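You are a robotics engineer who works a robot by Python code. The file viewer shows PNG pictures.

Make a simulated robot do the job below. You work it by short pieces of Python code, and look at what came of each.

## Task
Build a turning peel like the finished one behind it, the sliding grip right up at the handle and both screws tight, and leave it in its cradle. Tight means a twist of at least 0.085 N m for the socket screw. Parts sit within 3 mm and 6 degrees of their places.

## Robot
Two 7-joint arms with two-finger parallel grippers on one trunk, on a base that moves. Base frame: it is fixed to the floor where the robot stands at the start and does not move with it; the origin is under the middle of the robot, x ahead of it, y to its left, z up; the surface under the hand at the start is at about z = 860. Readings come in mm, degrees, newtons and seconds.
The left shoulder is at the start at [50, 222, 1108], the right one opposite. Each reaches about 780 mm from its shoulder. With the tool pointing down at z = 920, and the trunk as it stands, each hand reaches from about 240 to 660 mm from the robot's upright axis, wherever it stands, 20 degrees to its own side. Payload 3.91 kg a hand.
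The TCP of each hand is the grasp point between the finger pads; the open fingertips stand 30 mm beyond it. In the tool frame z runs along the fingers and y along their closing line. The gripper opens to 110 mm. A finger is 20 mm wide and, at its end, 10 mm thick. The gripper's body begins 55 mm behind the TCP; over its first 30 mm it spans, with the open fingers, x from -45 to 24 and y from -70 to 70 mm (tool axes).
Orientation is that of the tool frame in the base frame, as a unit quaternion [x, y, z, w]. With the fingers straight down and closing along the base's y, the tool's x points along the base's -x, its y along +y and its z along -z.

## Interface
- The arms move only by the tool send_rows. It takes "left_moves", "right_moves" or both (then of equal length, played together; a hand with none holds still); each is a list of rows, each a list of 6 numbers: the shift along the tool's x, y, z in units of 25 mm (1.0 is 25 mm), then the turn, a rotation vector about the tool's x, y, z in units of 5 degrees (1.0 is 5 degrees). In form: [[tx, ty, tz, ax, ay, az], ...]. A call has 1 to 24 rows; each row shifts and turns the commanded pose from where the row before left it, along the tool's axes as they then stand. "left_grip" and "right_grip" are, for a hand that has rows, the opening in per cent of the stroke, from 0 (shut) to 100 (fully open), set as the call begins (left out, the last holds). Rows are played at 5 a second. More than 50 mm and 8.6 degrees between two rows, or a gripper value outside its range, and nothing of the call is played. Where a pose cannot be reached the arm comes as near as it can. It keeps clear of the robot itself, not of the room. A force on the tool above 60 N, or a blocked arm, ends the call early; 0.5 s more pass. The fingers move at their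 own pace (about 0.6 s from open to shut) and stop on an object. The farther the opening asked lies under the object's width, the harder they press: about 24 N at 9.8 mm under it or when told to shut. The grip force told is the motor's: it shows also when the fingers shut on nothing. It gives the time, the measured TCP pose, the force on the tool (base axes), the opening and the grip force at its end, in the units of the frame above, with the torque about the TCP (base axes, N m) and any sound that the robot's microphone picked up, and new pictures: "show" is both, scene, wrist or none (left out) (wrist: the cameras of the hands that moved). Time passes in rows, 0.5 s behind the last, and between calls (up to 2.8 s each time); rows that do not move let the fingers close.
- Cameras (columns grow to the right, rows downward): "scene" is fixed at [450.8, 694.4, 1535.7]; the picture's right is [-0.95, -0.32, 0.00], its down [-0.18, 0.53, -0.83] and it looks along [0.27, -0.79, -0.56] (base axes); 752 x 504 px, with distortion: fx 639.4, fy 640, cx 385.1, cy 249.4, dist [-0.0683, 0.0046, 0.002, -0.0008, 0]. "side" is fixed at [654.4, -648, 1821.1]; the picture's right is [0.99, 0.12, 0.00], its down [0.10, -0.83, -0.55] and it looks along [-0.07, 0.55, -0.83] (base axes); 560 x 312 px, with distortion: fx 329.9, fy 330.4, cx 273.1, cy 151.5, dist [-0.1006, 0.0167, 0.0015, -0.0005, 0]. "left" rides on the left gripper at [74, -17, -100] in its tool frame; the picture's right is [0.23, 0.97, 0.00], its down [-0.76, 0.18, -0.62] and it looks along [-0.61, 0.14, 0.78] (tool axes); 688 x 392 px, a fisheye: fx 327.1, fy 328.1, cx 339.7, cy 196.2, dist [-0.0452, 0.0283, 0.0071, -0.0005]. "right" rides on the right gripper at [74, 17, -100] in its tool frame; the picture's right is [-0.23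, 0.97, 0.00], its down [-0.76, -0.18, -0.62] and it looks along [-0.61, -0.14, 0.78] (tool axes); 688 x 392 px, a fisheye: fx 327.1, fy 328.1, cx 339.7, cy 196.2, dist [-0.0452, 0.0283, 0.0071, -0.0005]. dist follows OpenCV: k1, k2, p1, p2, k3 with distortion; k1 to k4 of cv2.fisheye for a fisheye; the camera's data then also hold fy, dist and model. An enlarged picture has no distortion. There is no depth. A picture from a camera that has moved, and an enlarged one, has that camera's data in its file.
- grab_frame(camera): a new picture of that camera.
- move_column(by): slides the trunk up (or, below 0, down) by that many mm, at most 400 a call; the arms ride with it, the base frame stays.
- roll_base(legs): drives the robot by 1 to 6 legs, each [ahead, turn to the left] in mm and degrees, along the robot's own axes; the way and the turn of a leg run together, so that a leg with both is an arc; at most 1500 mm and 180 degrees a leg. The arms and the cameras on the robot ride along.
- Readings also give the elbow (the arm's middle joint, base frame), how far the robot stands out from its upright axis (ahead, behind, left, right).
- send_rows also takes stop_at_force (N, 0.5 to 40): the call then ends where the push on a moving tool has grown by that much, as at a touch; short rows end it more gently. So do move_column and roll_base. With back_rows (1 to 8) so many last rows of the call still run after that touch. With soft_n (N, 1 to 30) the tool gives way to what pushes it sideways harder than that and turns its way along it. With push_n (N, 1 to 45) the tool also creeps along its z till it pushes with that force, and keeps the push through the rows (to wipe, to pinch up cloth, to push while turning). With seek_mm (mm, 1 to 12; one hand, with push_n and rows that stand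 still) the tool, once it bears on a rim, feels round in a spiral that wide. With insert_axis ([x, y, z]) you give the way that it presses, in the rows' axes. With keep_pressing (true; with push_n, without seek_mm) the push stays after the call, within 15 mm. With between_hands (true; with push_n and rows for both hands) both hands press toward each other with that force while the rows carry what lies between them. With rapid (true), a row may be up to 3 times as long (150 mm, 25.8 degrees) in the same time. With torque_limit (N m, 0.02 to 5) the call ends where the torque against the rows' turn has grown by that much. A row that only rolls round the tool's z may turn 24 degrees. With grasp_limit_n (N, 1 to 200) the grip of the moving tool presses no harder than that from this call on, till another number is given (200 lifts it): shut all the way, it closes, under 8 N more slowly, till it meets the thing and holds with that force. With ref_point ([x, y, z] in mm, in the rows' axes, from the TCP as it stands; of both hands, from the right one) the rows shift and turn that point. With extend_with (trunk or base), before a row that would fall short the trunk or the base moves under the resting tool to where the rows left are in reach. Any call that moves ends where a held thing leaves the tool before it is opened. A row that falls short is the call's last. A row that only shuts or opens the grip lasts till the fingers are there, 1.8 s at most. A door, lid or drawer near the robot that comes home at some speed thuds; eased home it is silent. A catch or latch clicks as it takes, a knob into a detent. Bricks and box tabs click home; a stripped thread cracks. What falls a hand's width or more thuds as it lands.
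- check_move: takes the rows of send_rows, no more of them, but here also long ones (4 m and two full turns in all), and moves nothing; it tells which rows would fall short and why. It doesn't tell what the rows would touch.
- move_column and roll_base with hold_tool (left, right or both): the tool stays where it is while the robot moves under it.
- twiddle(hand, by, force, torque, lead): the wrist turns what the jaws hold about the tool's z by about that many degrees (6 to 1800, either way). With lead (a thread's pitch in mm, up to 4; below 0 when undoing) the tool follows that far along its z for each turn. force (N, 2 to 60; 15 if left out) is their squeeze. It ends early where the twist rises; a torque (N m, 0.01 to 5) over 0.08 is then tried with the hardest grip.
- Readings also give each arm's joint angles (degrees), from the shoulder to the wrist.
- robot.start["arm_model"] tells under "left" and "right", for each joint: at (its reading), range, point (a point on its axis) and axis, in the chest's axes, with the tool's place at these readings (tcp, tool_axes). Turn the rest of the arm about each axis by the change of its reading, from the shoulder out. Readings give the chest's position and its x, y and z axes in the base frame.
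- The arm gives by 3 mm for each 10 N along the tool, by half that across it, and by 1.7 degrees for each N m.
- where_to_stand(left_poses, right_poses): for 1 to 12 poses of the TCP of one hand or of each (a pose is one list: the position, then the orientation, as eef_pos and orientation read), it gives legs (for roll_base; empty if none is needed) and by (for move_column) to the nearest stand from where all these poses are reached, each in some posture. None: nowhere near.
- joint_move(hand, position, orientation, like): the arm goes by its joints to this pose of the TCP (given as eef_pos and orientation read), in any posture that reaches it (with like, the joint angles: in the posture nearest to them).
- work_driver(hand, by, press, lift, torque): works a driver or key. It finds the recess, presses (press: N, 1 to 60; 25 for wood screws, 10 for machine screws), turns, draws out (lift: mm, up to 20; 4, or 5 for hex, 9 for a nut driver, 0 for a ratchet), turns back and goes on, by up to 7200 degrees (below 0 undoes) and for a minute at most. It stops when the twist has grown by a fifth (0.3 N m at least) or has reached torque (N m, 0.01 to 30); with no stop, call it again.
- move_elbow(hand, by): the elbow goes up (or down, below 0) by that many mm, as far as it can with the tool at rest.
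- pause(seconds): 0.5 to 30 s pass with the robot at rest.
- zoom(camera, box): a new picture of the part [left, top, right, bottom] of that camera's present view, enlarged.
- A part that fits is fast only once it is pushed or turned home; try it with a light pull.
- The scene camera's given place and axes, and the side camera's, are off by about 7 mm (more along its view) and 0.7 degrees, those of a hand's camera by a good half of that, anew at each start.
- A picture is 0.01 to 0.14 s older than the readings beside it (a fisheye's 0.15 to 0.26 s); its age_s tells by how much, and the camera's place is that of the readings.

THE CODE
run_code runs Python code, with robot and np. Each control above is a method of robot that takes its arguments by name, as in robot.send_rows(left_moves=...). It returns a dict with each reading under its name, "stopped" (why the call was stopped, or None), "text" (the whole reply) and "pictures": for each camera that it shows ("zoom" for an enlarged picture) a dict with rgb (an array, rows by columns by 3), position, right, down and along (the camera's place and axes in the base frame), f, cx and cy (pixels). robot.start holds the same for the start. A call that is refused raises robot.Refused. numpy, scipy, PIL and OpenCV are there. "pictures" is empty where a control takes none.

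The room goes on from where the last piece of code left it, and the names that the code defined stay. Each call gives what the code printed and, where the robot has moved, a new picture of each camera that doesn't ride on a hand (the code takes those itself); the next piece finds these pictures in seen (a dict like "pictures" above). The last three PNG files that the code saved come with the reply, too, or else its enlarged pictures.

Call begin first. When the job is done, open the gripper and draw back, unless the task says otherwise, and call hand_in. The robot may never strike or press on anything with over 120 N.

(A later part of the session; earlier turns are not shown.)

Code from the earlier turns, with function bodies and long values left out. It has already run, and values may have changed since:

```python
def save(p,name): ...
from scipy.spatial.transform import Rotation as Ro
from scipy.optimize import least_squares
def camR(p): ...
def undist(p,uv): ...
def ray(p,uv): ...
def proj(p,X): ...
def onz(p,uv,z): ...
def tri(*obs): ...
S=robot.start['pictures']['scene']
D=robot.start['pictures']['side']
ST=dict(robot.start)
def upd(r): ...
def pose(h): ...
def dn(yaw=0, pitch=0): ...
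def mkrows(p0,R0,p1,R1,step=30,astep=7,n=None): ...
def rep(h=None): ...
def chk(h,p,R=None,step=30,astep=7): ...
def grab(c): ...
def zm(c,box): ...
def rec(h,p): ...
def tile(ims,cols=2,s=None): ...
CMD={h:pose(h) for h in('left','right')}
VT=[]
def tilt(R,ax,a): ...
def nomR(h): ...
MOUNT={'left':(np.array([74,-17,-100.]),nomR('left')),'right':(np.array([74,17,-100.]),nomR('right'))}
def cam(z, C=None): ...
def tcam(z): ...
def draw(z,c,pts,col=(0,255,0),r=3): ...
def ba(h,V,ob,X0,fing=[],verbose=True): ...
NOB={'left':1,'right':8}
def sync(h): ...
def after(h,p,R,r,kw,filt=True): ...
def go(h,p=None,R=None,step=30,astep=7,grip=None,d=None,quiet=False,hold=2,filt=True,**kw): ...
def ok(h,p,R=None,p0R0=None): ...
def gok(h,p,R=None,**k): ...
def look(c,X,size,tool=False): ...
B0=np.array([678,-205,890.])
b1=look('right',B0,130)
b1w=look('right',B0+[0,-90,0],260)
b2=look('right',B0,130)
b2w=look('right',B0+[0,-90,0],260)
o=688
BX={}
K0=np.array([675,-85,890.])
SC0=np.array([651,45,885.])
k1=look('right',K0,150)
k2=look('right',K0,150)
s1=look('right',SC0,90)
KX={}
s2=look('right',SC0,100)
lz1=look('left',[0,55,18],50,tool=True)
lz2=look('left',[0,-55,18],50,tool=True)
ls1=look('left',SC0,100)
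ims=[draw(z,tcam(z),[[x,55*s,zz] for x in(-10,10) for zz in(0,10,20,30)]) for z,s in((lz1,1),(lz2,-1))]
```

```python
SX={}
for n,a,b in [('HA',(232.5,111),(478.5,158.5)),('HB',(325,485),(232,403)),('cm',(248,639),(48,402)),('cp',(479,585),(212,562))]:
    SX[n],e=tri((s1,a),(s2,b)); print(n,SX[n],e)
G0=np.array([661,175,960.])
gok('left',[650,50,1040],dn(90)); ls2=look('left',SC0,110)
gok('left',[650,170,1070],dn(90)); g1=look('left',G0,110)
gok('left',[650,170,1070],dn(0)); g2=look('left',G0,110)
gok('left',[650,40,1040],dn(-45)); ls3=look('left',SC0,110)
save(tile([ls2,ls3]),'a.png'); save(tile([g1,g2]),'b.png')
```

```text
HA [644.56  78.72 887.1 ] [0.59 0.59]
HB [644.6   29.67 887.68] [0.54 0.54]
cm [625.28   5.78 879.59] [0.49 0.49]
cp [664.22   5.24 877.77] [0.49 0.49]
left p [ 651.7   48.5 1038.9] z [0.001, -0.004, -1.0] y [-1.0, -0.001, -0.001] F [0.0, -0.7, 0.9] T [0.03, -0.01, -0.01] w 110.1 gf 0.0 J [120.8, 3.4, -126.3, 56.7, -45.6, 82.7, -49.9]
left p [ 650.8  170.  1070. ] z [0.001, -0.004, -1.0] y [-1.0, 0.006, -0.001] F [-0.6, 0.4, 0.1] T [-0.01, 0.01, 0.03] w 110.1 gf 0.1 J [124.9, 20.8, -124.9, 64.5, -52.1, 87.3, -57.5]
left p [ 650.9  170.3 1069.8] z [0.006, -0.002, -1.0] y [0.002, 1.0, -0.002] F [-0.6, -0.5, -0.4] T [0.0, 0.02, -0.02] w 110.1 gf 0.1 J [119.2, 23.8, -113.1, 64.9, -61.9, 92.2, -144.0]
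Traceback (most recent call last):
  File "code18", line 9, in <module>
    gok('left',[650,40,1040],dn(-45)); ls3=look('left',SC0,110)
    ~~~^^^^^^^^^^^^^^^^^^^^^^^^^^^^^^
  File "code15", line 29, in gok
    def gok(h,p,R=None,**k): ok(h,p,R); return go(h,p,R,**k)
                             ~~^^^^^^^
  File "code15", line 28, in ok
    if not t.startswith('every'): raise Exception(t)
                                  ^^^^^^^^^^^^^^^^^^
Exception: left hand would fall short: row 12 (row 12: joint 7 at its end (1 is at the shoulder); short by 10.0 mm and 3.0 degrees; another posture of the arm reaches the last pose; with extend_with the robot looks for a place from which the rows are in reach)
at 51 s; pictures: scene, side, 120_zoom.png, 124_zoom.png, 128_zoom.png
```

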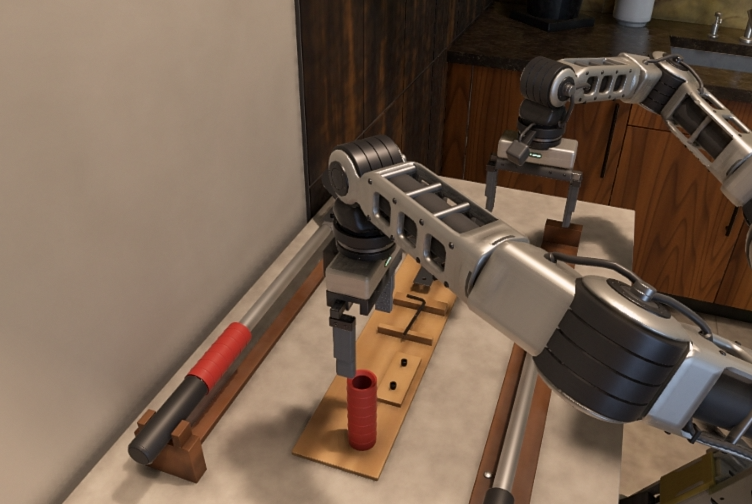

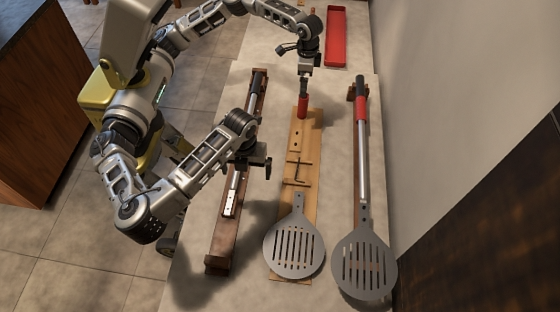

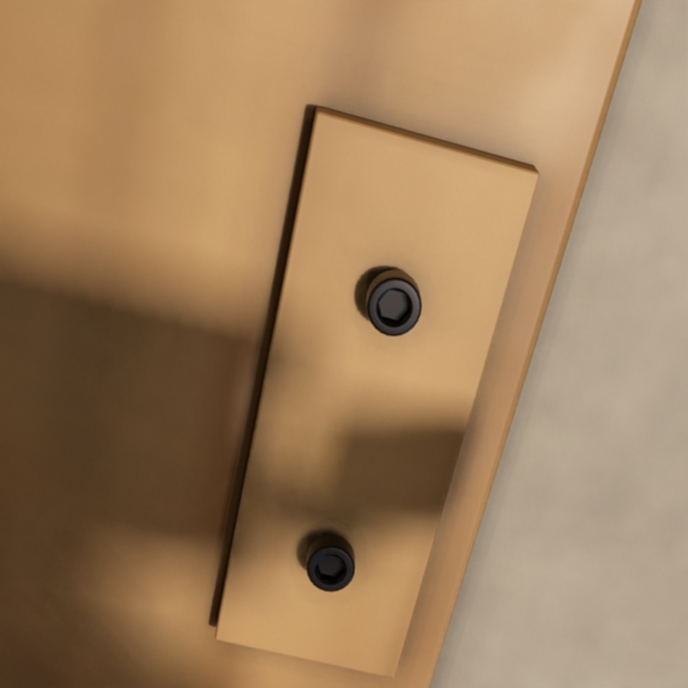

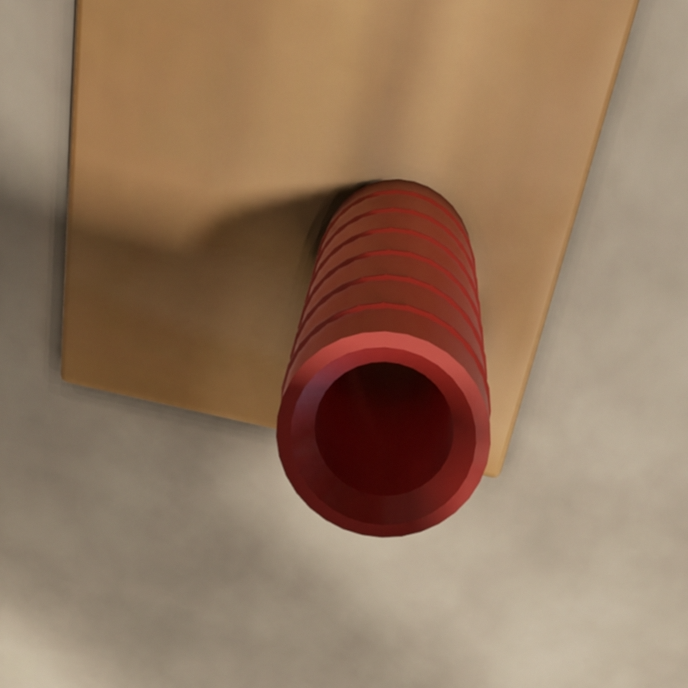

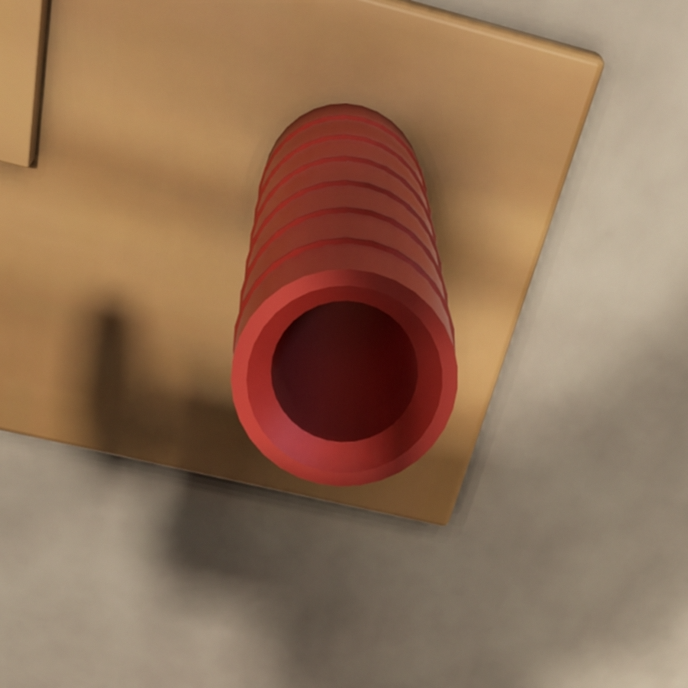

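```python
VL=[ls1,ls2,g1,g2]
offl=np.mean([v['P']-v['C'][0] for v in VL],0); print(offl)
for v in VL: v['B']=(0.7*v['C'][0]+0.3*v['P'],v['C'][1]); v['sig']=(0.4,0.1)
obl={0:dict(HB=(962-o,320),HA=(1257-o,393),cm=(833-o,137),cp=(808-o,389),cp2=(1359-o,518)),
1:dict(HB=(394,307),HA=(330.5,569),cm=(538,173),cp=(317,112),cp2=(217,639)),
2:dict(top=(384,434),bp=(63,379),bm=(499,476)),3:dict(top=(345,378),bm=(603,61),bp=(447,524))}
FL=[(lz1,(316,178),(10,55,30)),(lz1,(217,361),(-10,55,30)),(lz2,(1095-o,213),(10,-55,30)),(lz2,(1096-o,402),(-10,-55,30))]
t,Q,LX=ba('left',VL,obl,np.array([650,100,890.]),FL); MOUNT['left']=(t,Q)
g2c=cam(g2); zt=LX['top'][2]
print('OD',np.linalg.norm(onz(g2c,(232,378),zt)-onz(g2c,(458,378),zt)),'chamfer',np.linalg.norm(onz(g2c,(247,378),zt)-onz(g2c,(442,378),zt)),'ID',np.linalg.norm(onz(g2c,(272,371),zt-5)-onz(g2c,(417,371),zt-5)))
gok('left',[720,130,1070],dn(90,0)); 
rf=look('left',[872,160,945],220)
gok('left',[480,260,1030],dn(0)); h1=look('left',[464,270,900],190)
gok('left',[466,260,1030],dn(90)); h2=look('left',[464,270,900],190)
save(tile([h1,h2]),'a.png'); save(rf,'b.png')
```

```text
[ 0.58 -0.05 -0.09]
cost 6.016339451727262 70 mount [-0.08  1.55  1.18  0.01 -0.05 -0.2 ] sd [0.86 0.67 0.72 0.36 0.21 0.18]
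[[-0.12 -0.18 -0.01 -0.04  0.03 -0.02]
 [ 0.12  0.18  0.01  0.03 -0.02  0.01]
 [-0.12 -0.17 -0.09 -0.03  0.02 -0.01]
 [ 0.12  0.17  0.09  0.03 -0.02  0.01]]
fing res [ 0.57 -3.47 -1.62  2.26  0.19 -2.95  1.22  4.88]
HA [645.06  80.85 883.38] [0.47 0.64 3.28]
HB [644.98  31.   882.96] [0.47 0.49 3.18]
bm [615.24 223.5  870.22] [0.77 1.39 5.51]
bp [731.61 223.45 869.54] [1.73 1.46 5.73]
cm [625.21   6.34 873.34] [0.64 0.71 3.5 ]
cp [664.78   6.34 873.93] [0.59 0.71 3.75]
cp2 [664.63 105.77 874.23] [0.65 1.02 3.87]
top [654.25 175.15 976.45] [0.48 0.53 1.87]
OD 36.578141270648835 chamfer 31.56088665625974 ID 23.990680450693905
left p [ 719.   129.6 1068.9] z [0.0, 0.003, -1.0] y [-1.0, 0.0, 0.0] F [0.8, 0.3, -0.6] T [0.0, 0.0, -0.02] w 110.1 gf 0.1 J [105.2, -8.8, -125.2, 1.1, -52.3, 104.4, -79.9]
left p [ 480.3  259.2 1028.9] z [0.004, -0.002, -1.0] y [0.0, 1.0, -0.002] F [0.9, -0.1, -0.1] T [0.0, -0.01, -0.03] w 110.1 gf 0.0 J [132.5, 60.7, -117.7, 116.8, -68.1, 90.3, -128.8]
left p [ 467.5  258.7 1028.9] z [0.0, 0.006, -1.0] y [-1.0, 0.0, 0.0] F [0.0, -0.5, -0.8] T [-0.06, -0.03, -0.04] w 110.1 gf 0.1 J [137.7, 60.9, -123.0, 119.7, -66.7, 88.8, -38.2]
at 61 s; pictures: scene, side, a.png, b.png
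```

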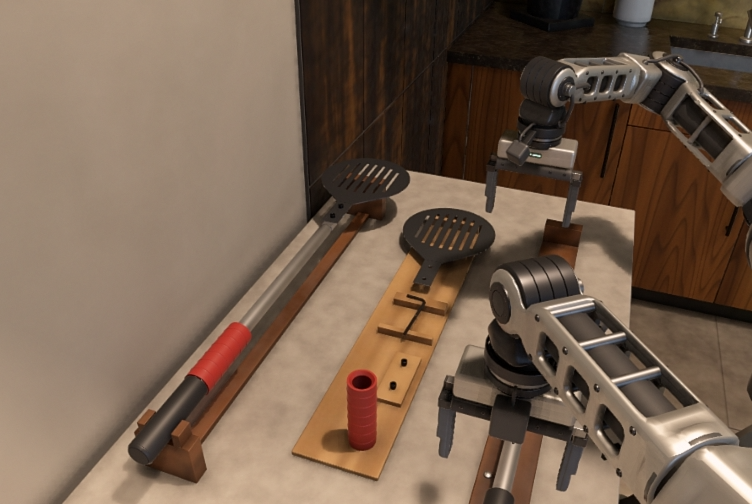

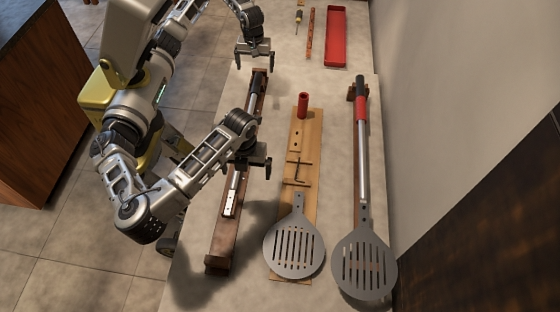

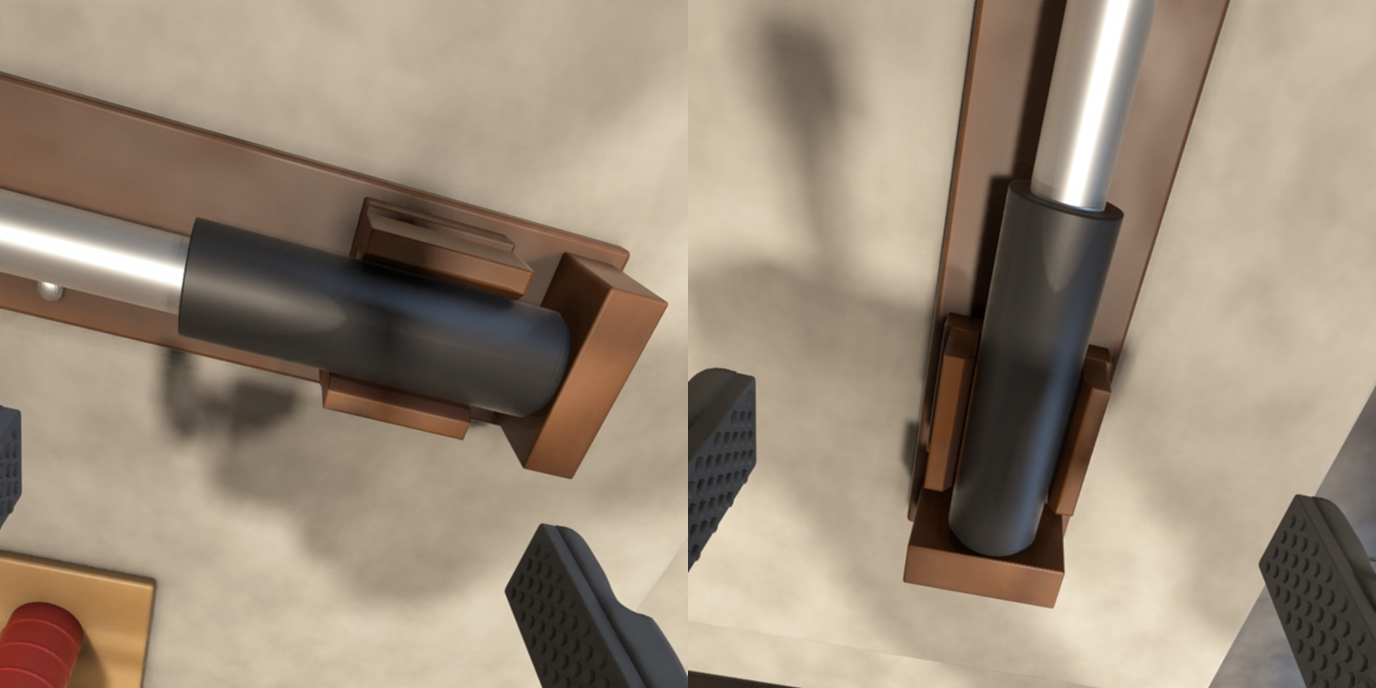

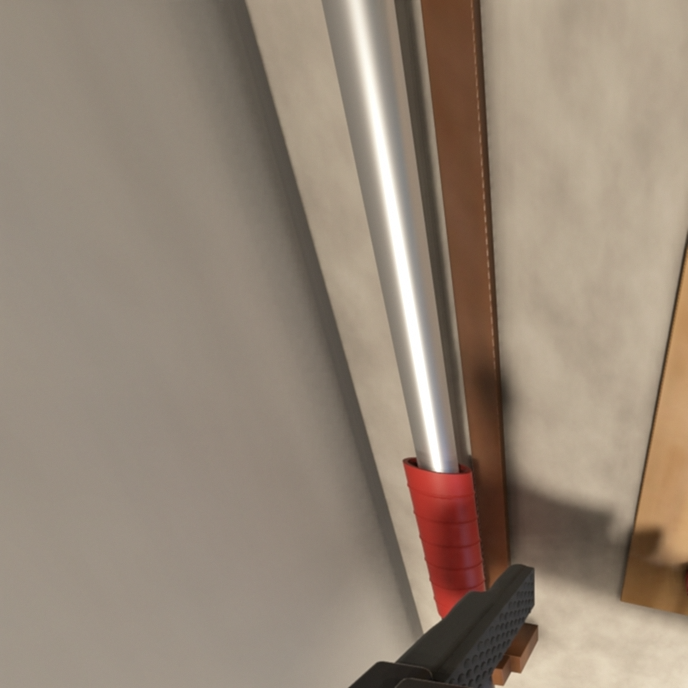

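```python
for n,a,b in [('stop bm',(667,304),(1054-o,608)),('stop bp',(573,478),(904-o,582)),('stop fp',(525,468),(908-o,546)),('handle front c',(188.5,276),(1066-o,201.5)),('base bm',(630,251),(1067-o,536))]:
    print(n,*tri((h1,a),(h2,b)))
for zz in(900,):
    print('handle',onz(h2,(1009-o,187),zz),onz(h2,(1123-o,216),zz)); print('shaft',onz(h2,(1060-o,5),zz),onz(h2,(1155-o,20),zz),onz(h2,(1033-o,175),zz),onz(h2,(1109-o,195),zz))
    print('shaft h1',onz(h1,(5,192),zz),onz(h1,(5,272),zz))
v=cam(VT[8],VT[8]['B']); print('shaft at tang',onz(v,(881-o,5),900),onz(v,(1023-o,5),900))
print('front post',tri((S,(548,221)),(D,(228,256))))
def Rpick(az,el): # fingers point along azimuth az, el deg below level, camera on top
    z=np.array([np.cos(np.radians(az))*np.cos(np.radians(el)),np.sin(np.radians(az))*np.cos(np.radians(el)),-np.sin(np.radians(el))])
    y=np.cross(z,[0,0,1.]); y/=np.linalg.norm(y); x=np.cross(y,z)
    return Ro.from_matrix(np.stack([x,y,z],1))
GC=np.array([654.3,175,932.])
for az in (45,60,75,90):
    R=Rpick(az,18); p=GC-R.apply([0,0,12]); print(az,R.apply([1,0,0]),chk('right',p-R.apply([0,0,60]),R)[:150],'|',chk('right',p,R)[:150])
```

```text
stop bm [434.84 361.54 918.11] [0.63 0.63]
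stop bp [493.02 362.75 916.91] [0.32 0.32]
stop fp [493.43 345.32 916.97] [0.12 0.12]
handle front c [464.31 225.1  900.72] [0.52 0.52]
base bm [428.3  367.52 862.53] [3.45 3.45]
handle [481.29 225.76 900.  ] [447.49 225.51 900.  ]
shaft [477.16 183.39 900.  ] [453.16 180.78 900.  ] [475.32 221.27 900.  ] [453.03 221.2  900.  ]
shaft h1 [454.04 170.13 900.  ] [475.96 169.61 900.  ]
shaft at tang [ 455.61 -179.72  900.  ] [ 476.4  -184.73  900.  ]
front post (array([ 494.93, -402.72,  898.16]), array([1.97, 1.97]))
45 [0.22 0.22 0.95] right hand would fall short: row 12 (row 12: joint 5 at its end (1 is at the shoulder); short by 7.0 mm and 2.0 degrees; another posture of the arm re | right hand would fall short: row 12 (row 12: joint 5 at its end (1 is at the shoulder); short by 8.0 mm and 2.0 degrees; another posture of the arm re
60 [0.15 0.27 0.95] every row is in reach | every row is in reach
75 [0.08 0.3  0.95] every row is in reach | every row is in reach
90 [-0.    0.31  0.95] every row is in reach | every row is in reach
at 61 s; pictures: scene, side
```

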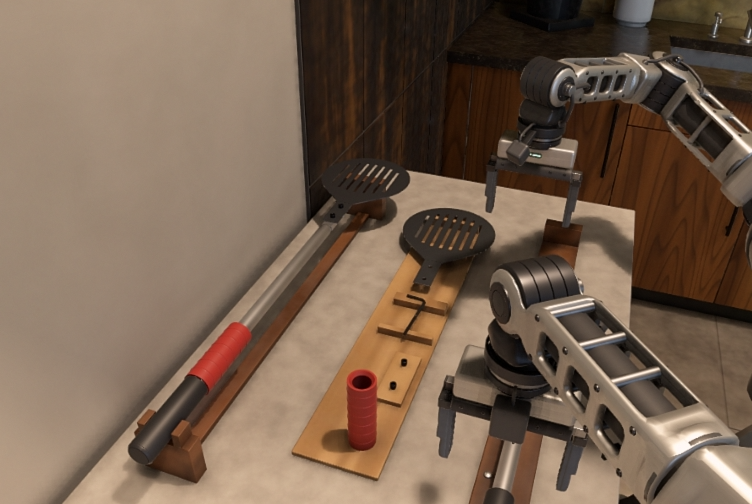

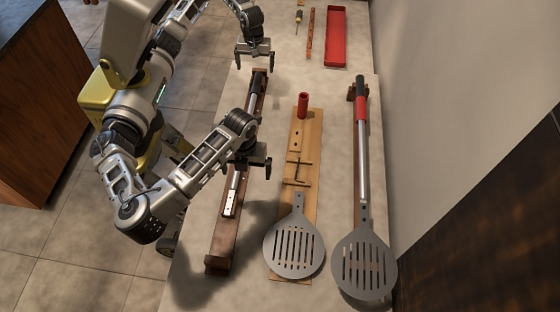

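```python
gok('left',[440,320,1060],dn(90))
RP=Rpick(75,20); zt=RP.apply([0,0,1.]); GC=np.array([654.3,174.6,931.])
PP=GC-12*zt
gok('right',PP-zt*90+[0,0,60],RP,grip=70)
gok('right',PP-zt*70,RP)
p1=look('right',[654.3,175,925],170)
ring=lambda c,r,n=24:[[c[0]+r*np.cos(a),c[1]+r*np.sin(a),c[2]] for a in np.linspace(0,2*np.pi,n,endpoint=False)]
save(tile([draw(p1,p1,ring([654.3,174.6,976.5],18.3)+ring([654.3,174.6,868],18.3)),p1['wide']]),'a.png')
```

```text
left p [ 440.2  320.1 1060.2] z [0.001, 0.001, -1.0] y [-1.0, 0.003, -0.001] F [-0.7, -0.1, -0.5] T [0.0, 0.03, -0.03] w 110.1 gf 0.0 J [144.2, 73.7, -121.0, 119.8, -67.4, 101.6, -45.8]
right p [ 629.9   81.8 1023.3] z [0.241, 0.907, -0.345] y [0.966, -0.257, -0.002] F [-0.6, 0.0, -0.6] T [0.02, -0.02, -0.02] w 76.8 gf 0.2 J [82.6, 26.4, -83.5, 89.6, -69.6, 26.3, -28.9]
right p [634.9 100.4 958.3] z [0.241, 0.907, -0.347] y [0.966, -0.257, -0.001] F [0.2, 0.4, 0.1] T [-0.02, 0.01, 0.01] w 76.8 gf 0.1 J [74.0, 22.0, -83.4, 83.8, -70.3, 23.4, -37.0]
at 66 s; pictures: scene, side, a.png
```

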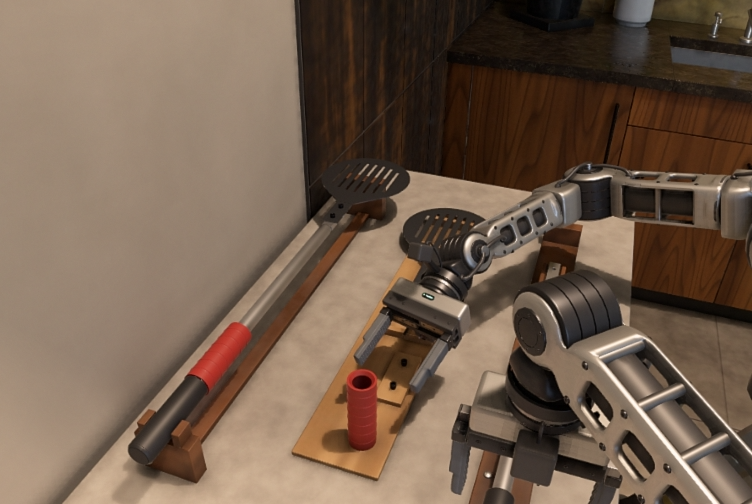

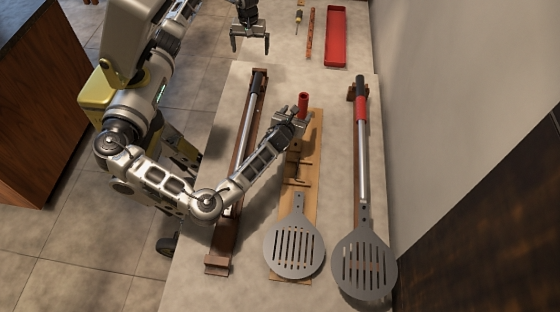

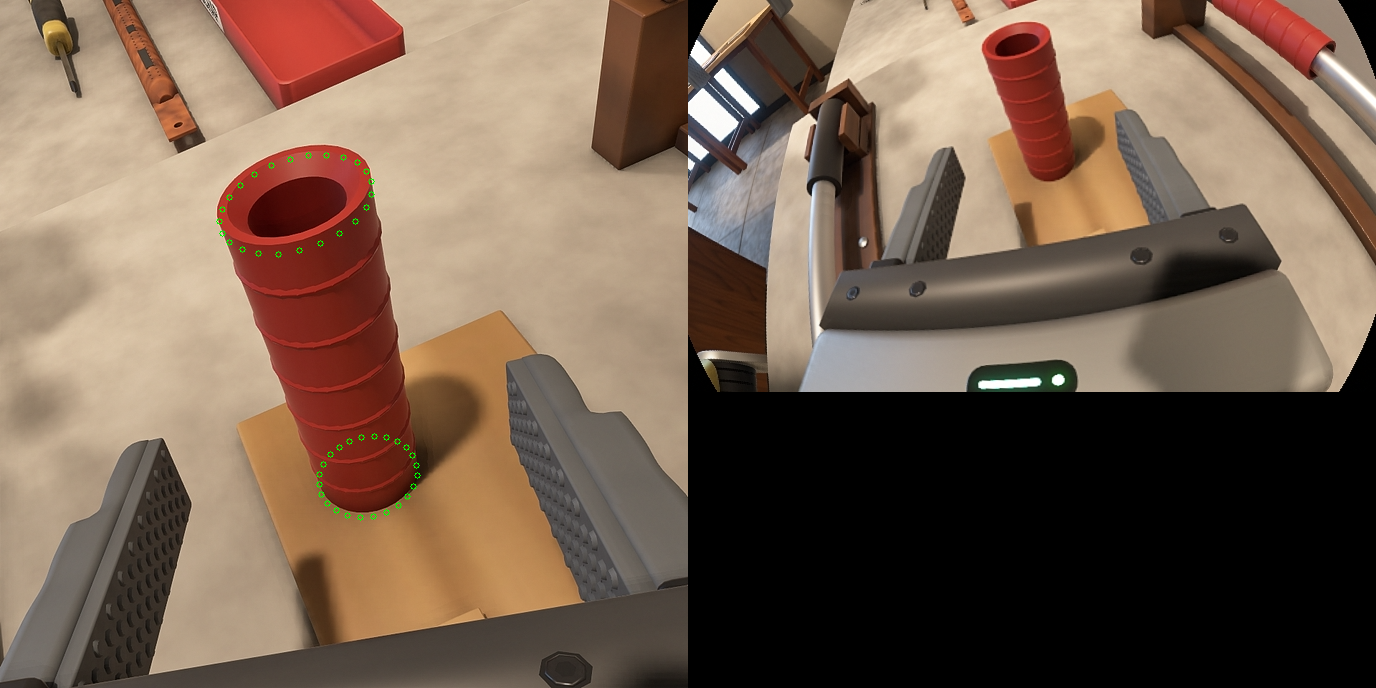

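```python
top,e=tri((p1,(295,195)),(cam(g1),(384,434)),(cam(g2),(345,378))); print(top,e)
GC=np.array([top[0],top[1],931.]); PP=GC-12*zt
go('right',PP,step=15,stop_at_force=6)
go('right',grip=0,hold=5,filt=False)
TUBE_TOP=CMD['right'][1].inv().apply(top-CMD['right'][0]); TUBE_AX=CMD['right'][1].inv().apply([0,0,1.]); print(TUBE_TOP,TUBE_AX)
go('right',d=[0,0,70],step=12)
p2=look('right',TUBE_TOP*0.6,130,tool=True)
def circ(c,ax,r,n=24):
    ax=np.array(ax)/np.linalg.norm(ax); u=np.cross(ax,[0.3,0.8,0.5]); u/=np.linalg.norm(u); v=np.cross(ax,u)
    return [np.array(c)+r*(np.cos(a)*u+np.sin(a)*v) for a in np.linspace(0,2*np.pi,n,endpoint=False)]
save(tile([draw(p2,tcam(p2),circ(TUBE_TOP,TUBE_AX,18.3)),p2['wide']]),'a.png')
```

```text
[654.28 174.9  977.45] [0.74 0.17 0.83]
right p [651.  163.1 933.5] z [0.243, 0.906, -0.347] y [0.966, -0.259, -0.001] F [-0.9, 0.2, -1.6] T [-0.03, 0.01, -0.02] w 76.8 gf 0.0 J [71.3, 8.5, -82.1, 68.7, -69.9, 23.7, -42.2]
right p [651.1 163.  933.6] z [0.245, 0.906, -0.346] y [0.965, -0.262, -0.002] F [0.9, 0.3, -0.6] T [0.01, 0.05, 0.01] w 35.3 gf 24.6 J [71.3, 8.5, -82.1, 68.7, -69.9, 23.7, -42.2]
[43.77  0.   -3.89] [ 0.94 -0.   -0.34]
right p [ 652.   162.9 1002.1] z [0.241, 0.907, -0.347] y [0.966, -0.257, -0.001] F [-1.0, 0.3, -0.3] T [-0.03, 0.03, 0.05] w 35.3 gf 24.1 J [80.7, 9.9, -83.5, 72.6, -70.8, 25.6, -31.5]
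at 73 s; pictures: scene, side, a.png
```

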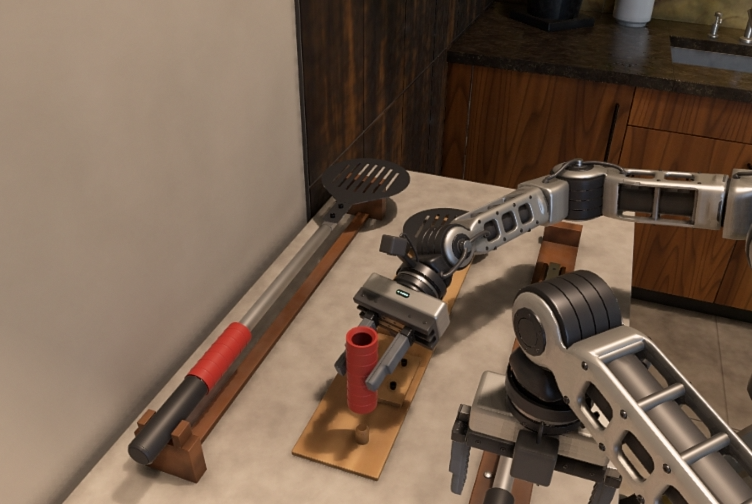

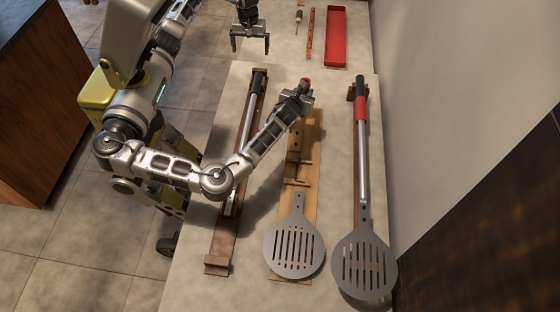

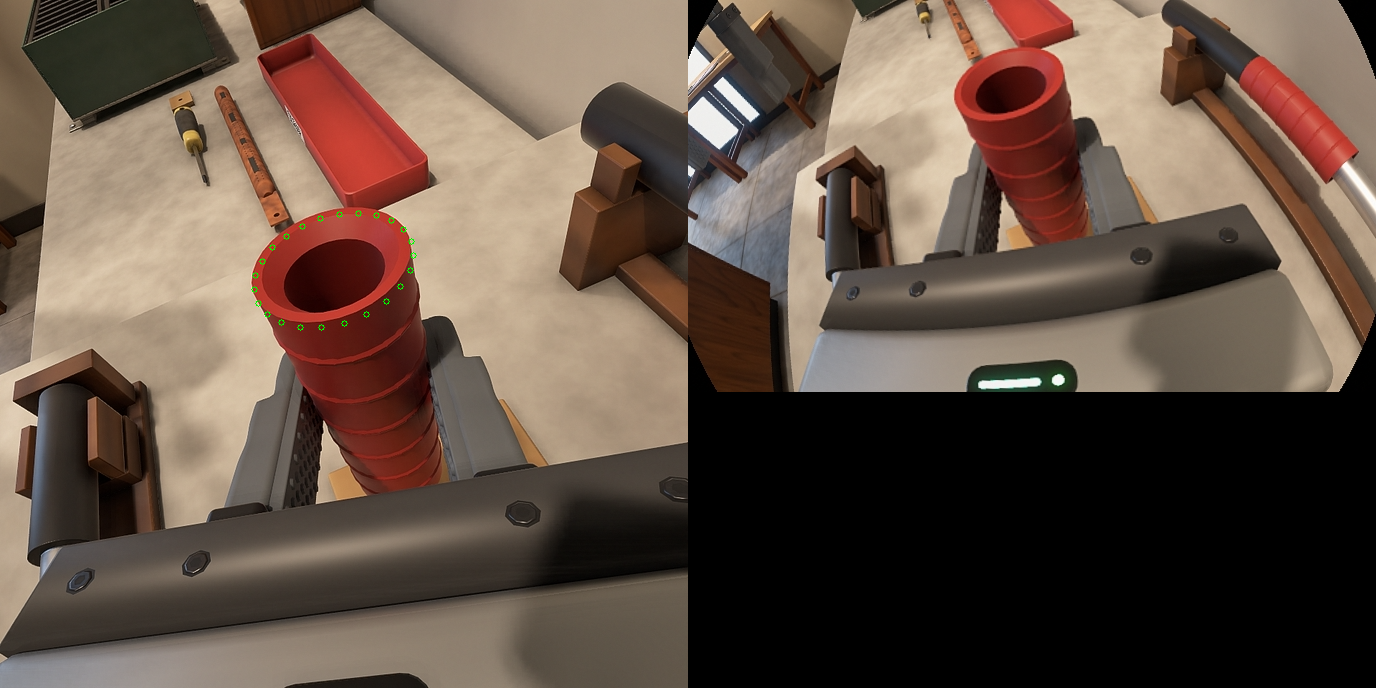

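```python
def fitring(c,uvs,ax,c0,r0,fixy=True):
    ax=np.array(ax)
    def f(x):
        C=np.array([x[0],0 if fixy else x[3],x[1]]); res=[]
        for uv in uvs:
            o_,d=ray(c,uv); X=o_+d*((C-o_)@ax)/(d@ax); res.append(np.linalg.norm(X-C)-x[2])
        return np.r_[res,(x[2]-r0)*2]
    s=least_squares(f,[c0[0],c0[2],r0,0]); print(s.x,s.fun); return np.array([s.x[0],0 if fixy else s.x[3],s.x[1]])
rim=[(252,282),(262,250),(300,220),(355,207),(395,217),(411,245),(395,283),(350,312),(305,323),(270,313)]
TT=fitring(tcam(p2),rim,TUBE_AX,TUBE_TOP,18.2); fitring(tcam(p2),rim,TUBE_AX,TUBE_TOP,18.2,False)
RT=tilt(dn(-90),'x',-20); print(RT.apply(TUBE_AX))
gok('right',[600,0,1040],Rpick(80,45))
gok('right',[464,-350,1010],RT)
RL=tilt(dn(90),'x',-33); zl=RL.apply([0,0,1.]); print(zl)
SG=np.array([464.3,30,900.5]); PL=SG-15*zl
gok('left',PL-zl*70,RL,grip=55)
l1=look('left',SG,120); save(tile([draw(l1,l1,[[464.3+s*11,y,900.5] for s in(-1,1) for y in range(-20,90,10)]),l1['wide']]),'a.png')
```

```text
[45.46 -4.84 18.11  0.  ] [-0.21  0.15 -0.03 -0.18  0.06 -0.09 -0.19 -0.42  0.4   0.13 -0.19]
[45.26 -4.17 18.19 -0.19] [-0.27  0.11 -0.03 -0.1   0.18  0.04 -0.09 -0.37  0.41  0.1  -0.01]
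[-0.  1.  0.]
right p [ 601.5   -0.8 1038.6] z [0.122, 0.696, -0.708] y [0.986, -0.169, 0.003] F [-0.1, -0.1, -0.6] T [0.0, -0.01, 0.01] w 35.3 gf 24.1 J [97.8, 33.7, -88.4, 93.1, -65.5, 53.7, -25.5]
right p [ 464.4 -351.3 1010. ] z [-0.005, -0.347, -0.938] y [1.0, -0.004, -0.004] F [0.9, 0.6, -0.9] T [-0.03, 0.01, 0.0] w 35.3 gf 24.0 J [118.4, 69.8, -105.4, 121.1, -89.3, 110.3, -42.2]
[ 0.   -0.54 -0.84]
left p [465.5  77.  971.4] z [0.002, -0.541, -0.841] y [-1.0, -0.002, -0.001] F [-0.3, -0.2, -0.8] T [0.0, -0.01, 0.01] w 60.1 gf 0.0 J [119.7, 48.3, -119.3, 124.3, -61.2, 44.4, -29.2]
at 81 s; pictures: scene, side, a.png
```

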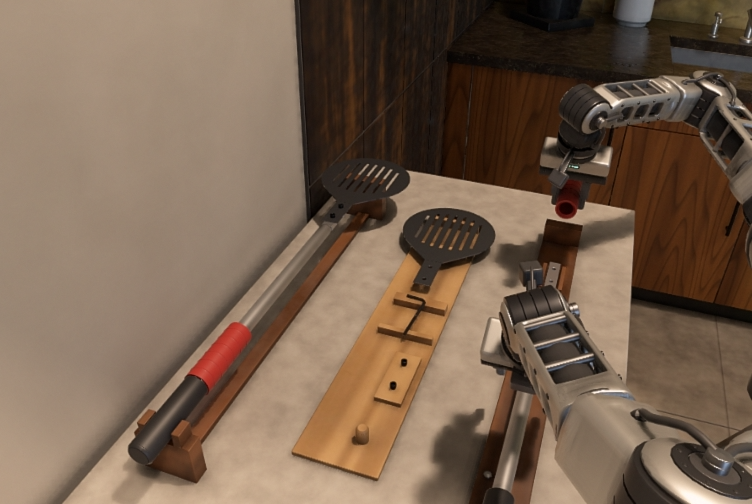

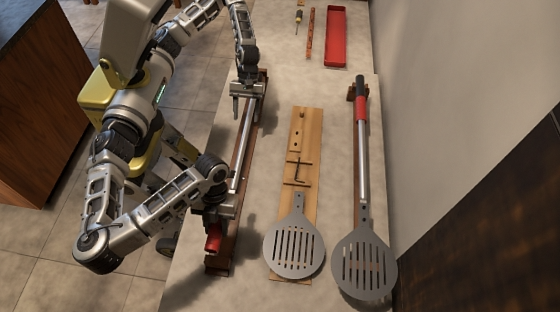

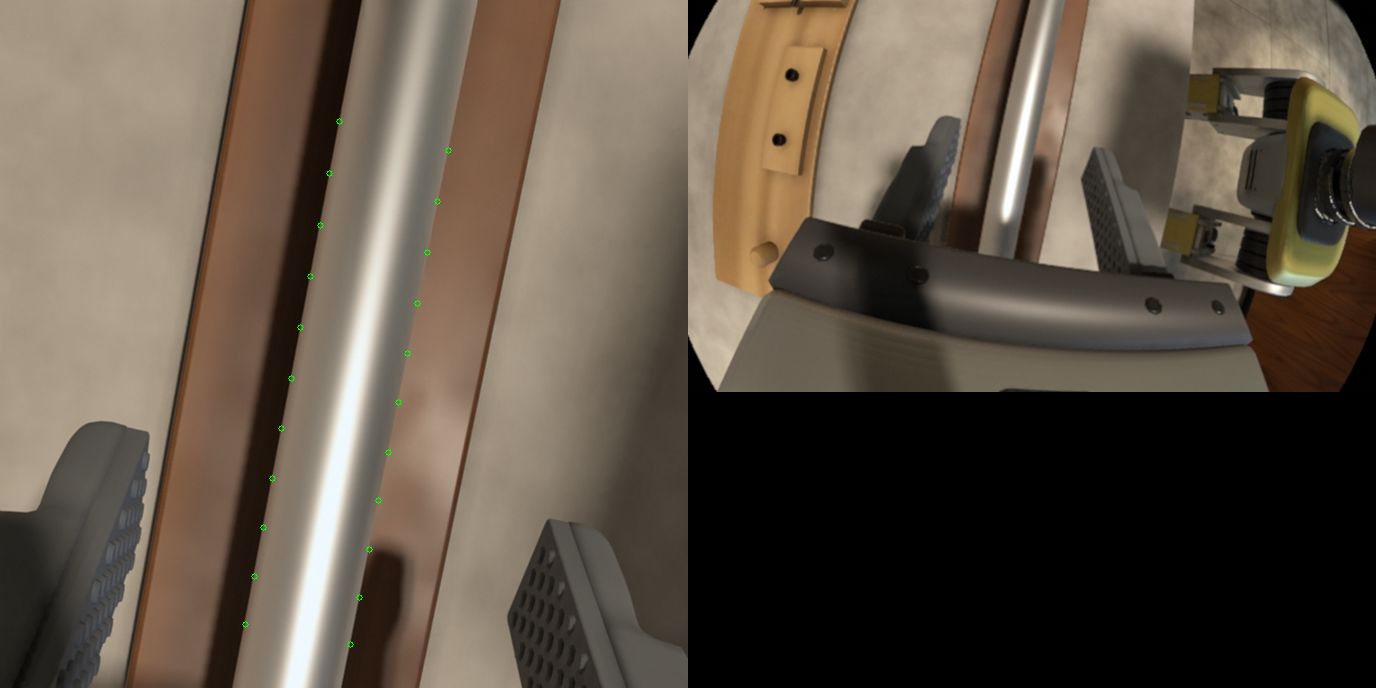

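```python
def ft(s=1.5):
    r=upd(robot.pause(seconds=s)); return {h:(np.array(r[h+'_force']),np.array(r[h+'_ft_torque'])) for h in('left','right')}
go('left',PL,step=15,stop_at_force=6)
print(ft())
go('left',grip=0,hold=5,filt=False)
print(ft())
L0=CMD['left']; PIV=np.array([464.3,322,900.5])
def piv(a):
    Rr=Ro.from_euler('x',-a,degrees=True); return PIV+Rr.apply(L0[0]-PIV),Rr*L0[1]
go('left',*piv(1.5),step=3,filt=False)
print(ft())
t1=look('right',[464.4,-250,915],110); save(tile([t1,t1['wide']]),'a.png')
```

```text
left p [464.   37.1 913.2] z [0.0, -0.54, -0.842] y [-1.0, -0.001, 0.0] F [-0.8, -0.3, 0.6] T [0.0, -0.02, -0.02] w 60.1 gf 0.1 J [112.8, 37.9, -123.6, 122.4, -72.1, 33.2, -20.4]
{'left': (array([ 0.3,  0.3, -0.7]), array([-0.01,  0.01,  0.  ])), 'right': (array([ 0.1, -0.6, -0.7]), array([-0.01, -0.01,  0.03]))}
left p [464.2  37.1 913.5] z [0.0, -0.54, -0.842] y [-1.0, -0.001, 0.0] F [-0.2, 0.8, 0.5] T [0.03, 0.02, 0.02] w 21.4 gf 24.4 J [112.8, 38.0, -123.5, 122.3, -72.0, 33.3, -20.5]
{'left': (array([ 0.1,  1.6, -0.1]), array([0.03, 0.04, 0.  ])), 'right': (array([ 1. , -0.7,  0.6]), array([0.01, 0.  , 0.02]))}
left p [464.7  38.4 918.7] z [0.0, -0.562, -0.827] y [-1.0, 0.0, 0.0] F [-0.1, -0.9, -2.4] T [0.1, 0.01, 0.03] w 21.4 gf 24.1 J [112.6, 39.3, -122.5, 122.6, -70.9, 33.3, -21.8]
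{'left': (array([ 0. ,  0.7, -2.1]), array([0.07, 0.02, 0.02])), 'right': (array([-0.7,  0.2, -0.7]), array([-0.01, -0.01,  0.03]))}
Traceback (most recent call last):
  File "code24", line 13, in <module>
    t1=look('right',[464.4,-250,915],110); save(tile([t1,t1['wide']]),'a.png')
  File "code15", line 37, in look
    z=zm(c,[max(0,u[0]-r),max(0,u[1]-r),min(W,u[0]+r),min(H,u[1]+r)])
  File "code4", line 44, in zm
    return robot.zoom(camera=c,box=[int(round(b)) for b in box])['pictures']['zoom']
           ~~~~~~~~~~^^^^^^^^^^^^^^^^^^^^^^^^^^^^^^^^^^^^^^^^^^^
Refused: -5 is not a number from 0 to 392
at 92 s; pictures: scene, side
```

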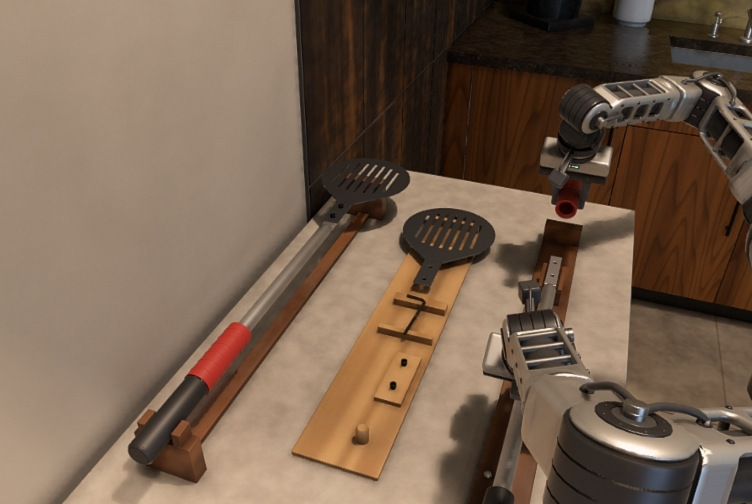

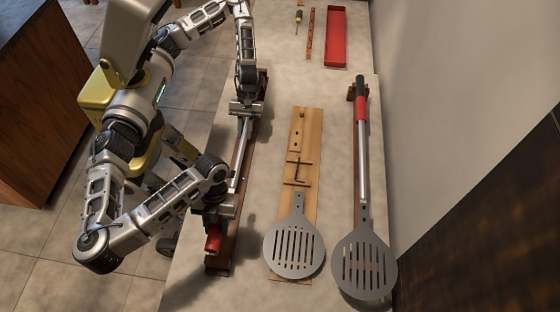

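```python
AL=4.0
go('left',*piv(AL),step=4,filt=False)
Rr=Ro.from_euler('x',-AL,degrees=True)
TIP=PIV+Rr.apply(np.array([464.5,-275.4,900.5])-PIV); SAX=Rr.apply([0,1.,0]); print(TIP,SAX)
RTH=Rr*RT
def mouth(X): return X-RTH.apply(TT)
gok('right',mouth(TIP-SAX*40)+[0,0,25],RTH,step=15)
gok('right',mouth(TIP-SAX*12),RTH,step=10)
t1=look('right',TIP-SAX*5,70)
tang=lambda T,Rr:[T+Rr.apply([sx*9.25,y,zz]) for sx in(-1,1) for y in(0,10) for zz in(5,-5)]+[T+Rr.apply([0,19.35,5])]
save(tile([draw(t1,t1,tang(TIP,Rr)+circ(TIP-SAX*12,SAX,18.1)),t1['wide']]),'a.png')
save(look('side',TIP,150),'b.png')
```

```text
left p [464.9  40.5 931.4] z [0.003, -0.599, -0.801] y [-1.0, -0.001, -0.003] F [-0.4, 0.4, -2.7] T [-0.05, 0.01, 0.0] w 21.4 gf 24.2 J [112.1, 42.1, -120.6, 123.3, -68.9, 33.5, -24.5]
[ 464.5  -273.94  942.17] [ 0.    1.   -0.07]
right p [ 464.6 -359.4  983.7] z [-0.001, -0.408, -0.913] y [1.0, 0.002, -0.002] F [1.0, 0.3, -0.9] T [-0.03, -0.01, 0.02] w 35.3 gf 24.5 J [114.8, 69.9, -108.0, 123.0, -95.5, 108.8, -40.9]
right p [ 465.8 -330.4  956.5] z [-0.001, -0.408, -0.913] y [1.0, 0.002, -0.002] F [0.5, 0.2, 0.4] T [0.03, 0.01, -0.04] w 35.3 gf 23.8 J [110.4, 65.4, -108.9, 124.6, -96.2, 105.4, -33.8]
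at 95 s; pictures: scene, side, a.png, b.png
```

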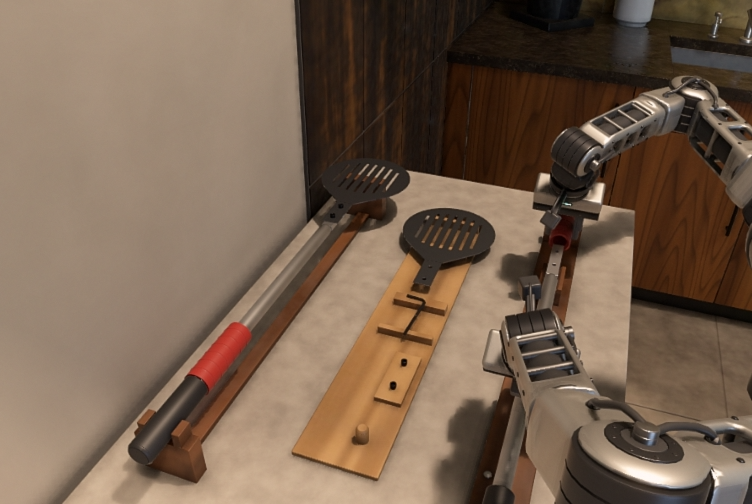

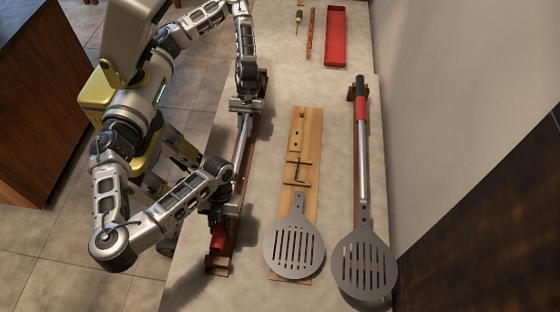

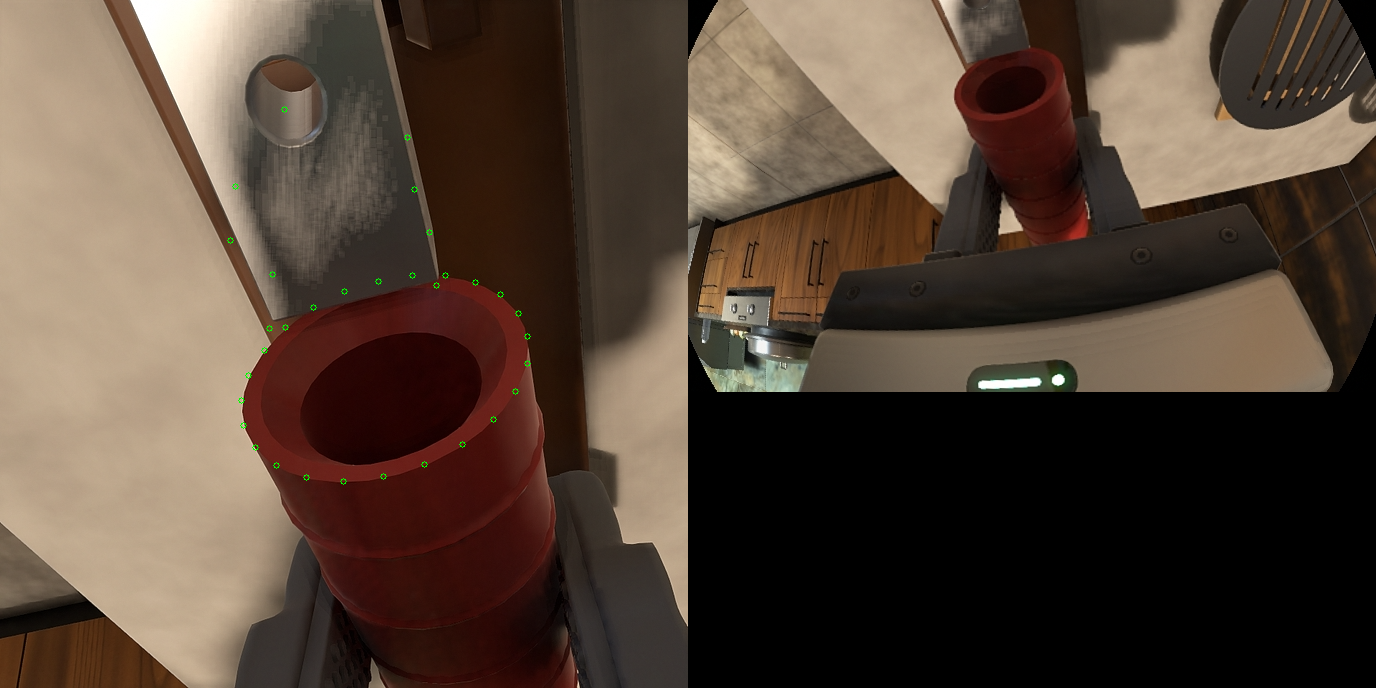

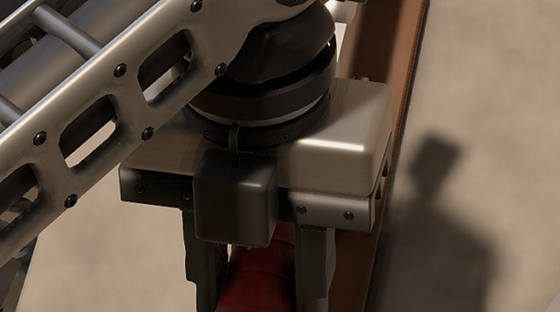

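```python
TIP=TIP+[0,0,-0.8]
go('right',mouth(TIP-SAX*8),RTH,step=5)
r=go('right',mouth(TIP+SAX*25),step=5,stop_at_force=5,filt=False); rep('left')
if not r['stopped']:
    r=go('right',mouth(TIP+SAX*75),step=5,stop_at_force=5,filt=False); rep('left')
t1=look('right',TT,90,tool=True); save(tile([t1,t1['wide']]),'a.png')
```

```text
right p [ 465.  -325.   955.8] z [-0.001, -0.408, -0.913] y [1.0, 0.002, -0.002] F [-0.4, 0.3, -1.3] T [0.0, 0.03, 0.01] w 35.3 gf 24.5 J [110.1, 64.6, -108.8, 124.8, -96.0, 105.3, -32.9]
right p [ 464.7 -294.1  953.8] z [-0.001, -0.408, -0.913] y [1.0, 0.002, -0.002] F [-0.2, 0.1, -1.2] T [-0.03, 0.0, -0.01] w 35.3 gf 23.8 J [108.5, 58.5, -107.3, 125.0, -93.3, 105.2, -26.3]
left p [465.1  40.5 931.7] z [0.002, -0.601, -0.799] y [-1.0, 0.0, -0.003] F [-0.4, -0.4, -2.6] T [0.0, -0.01, 0.05] w 21.4 gf 24.4 J [112.1, 42.1, -120.6, 123.3, -68.8, 33.5, -24.5]
right p [ 465.3 -243.2  950.2] z [-0.001, -0.405, -0.914] y [1.0, 0.002, -0.002] F [0.0, -0.3, 0.1] T [0.0, 0.02, 0.02] w 35.3 gf 23.6 J [107.1, 48.4, -106.6, 123.8, -89.4, 103.9, -17.4]
left p [465.1  40.5 931.6] z [0.002, -0.601, -0.799] y [-1.0, 0.0, -0.003] F [0.4, 0.7, -3.4] T [-0.02, -0.03, -0.01] w 21.4 gf 24.1 J [112.0, 42.1, -120.7, 123.3, -69.0, 33.3, -24.5]
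at 101 s; pictures: scene, side, a.png
```

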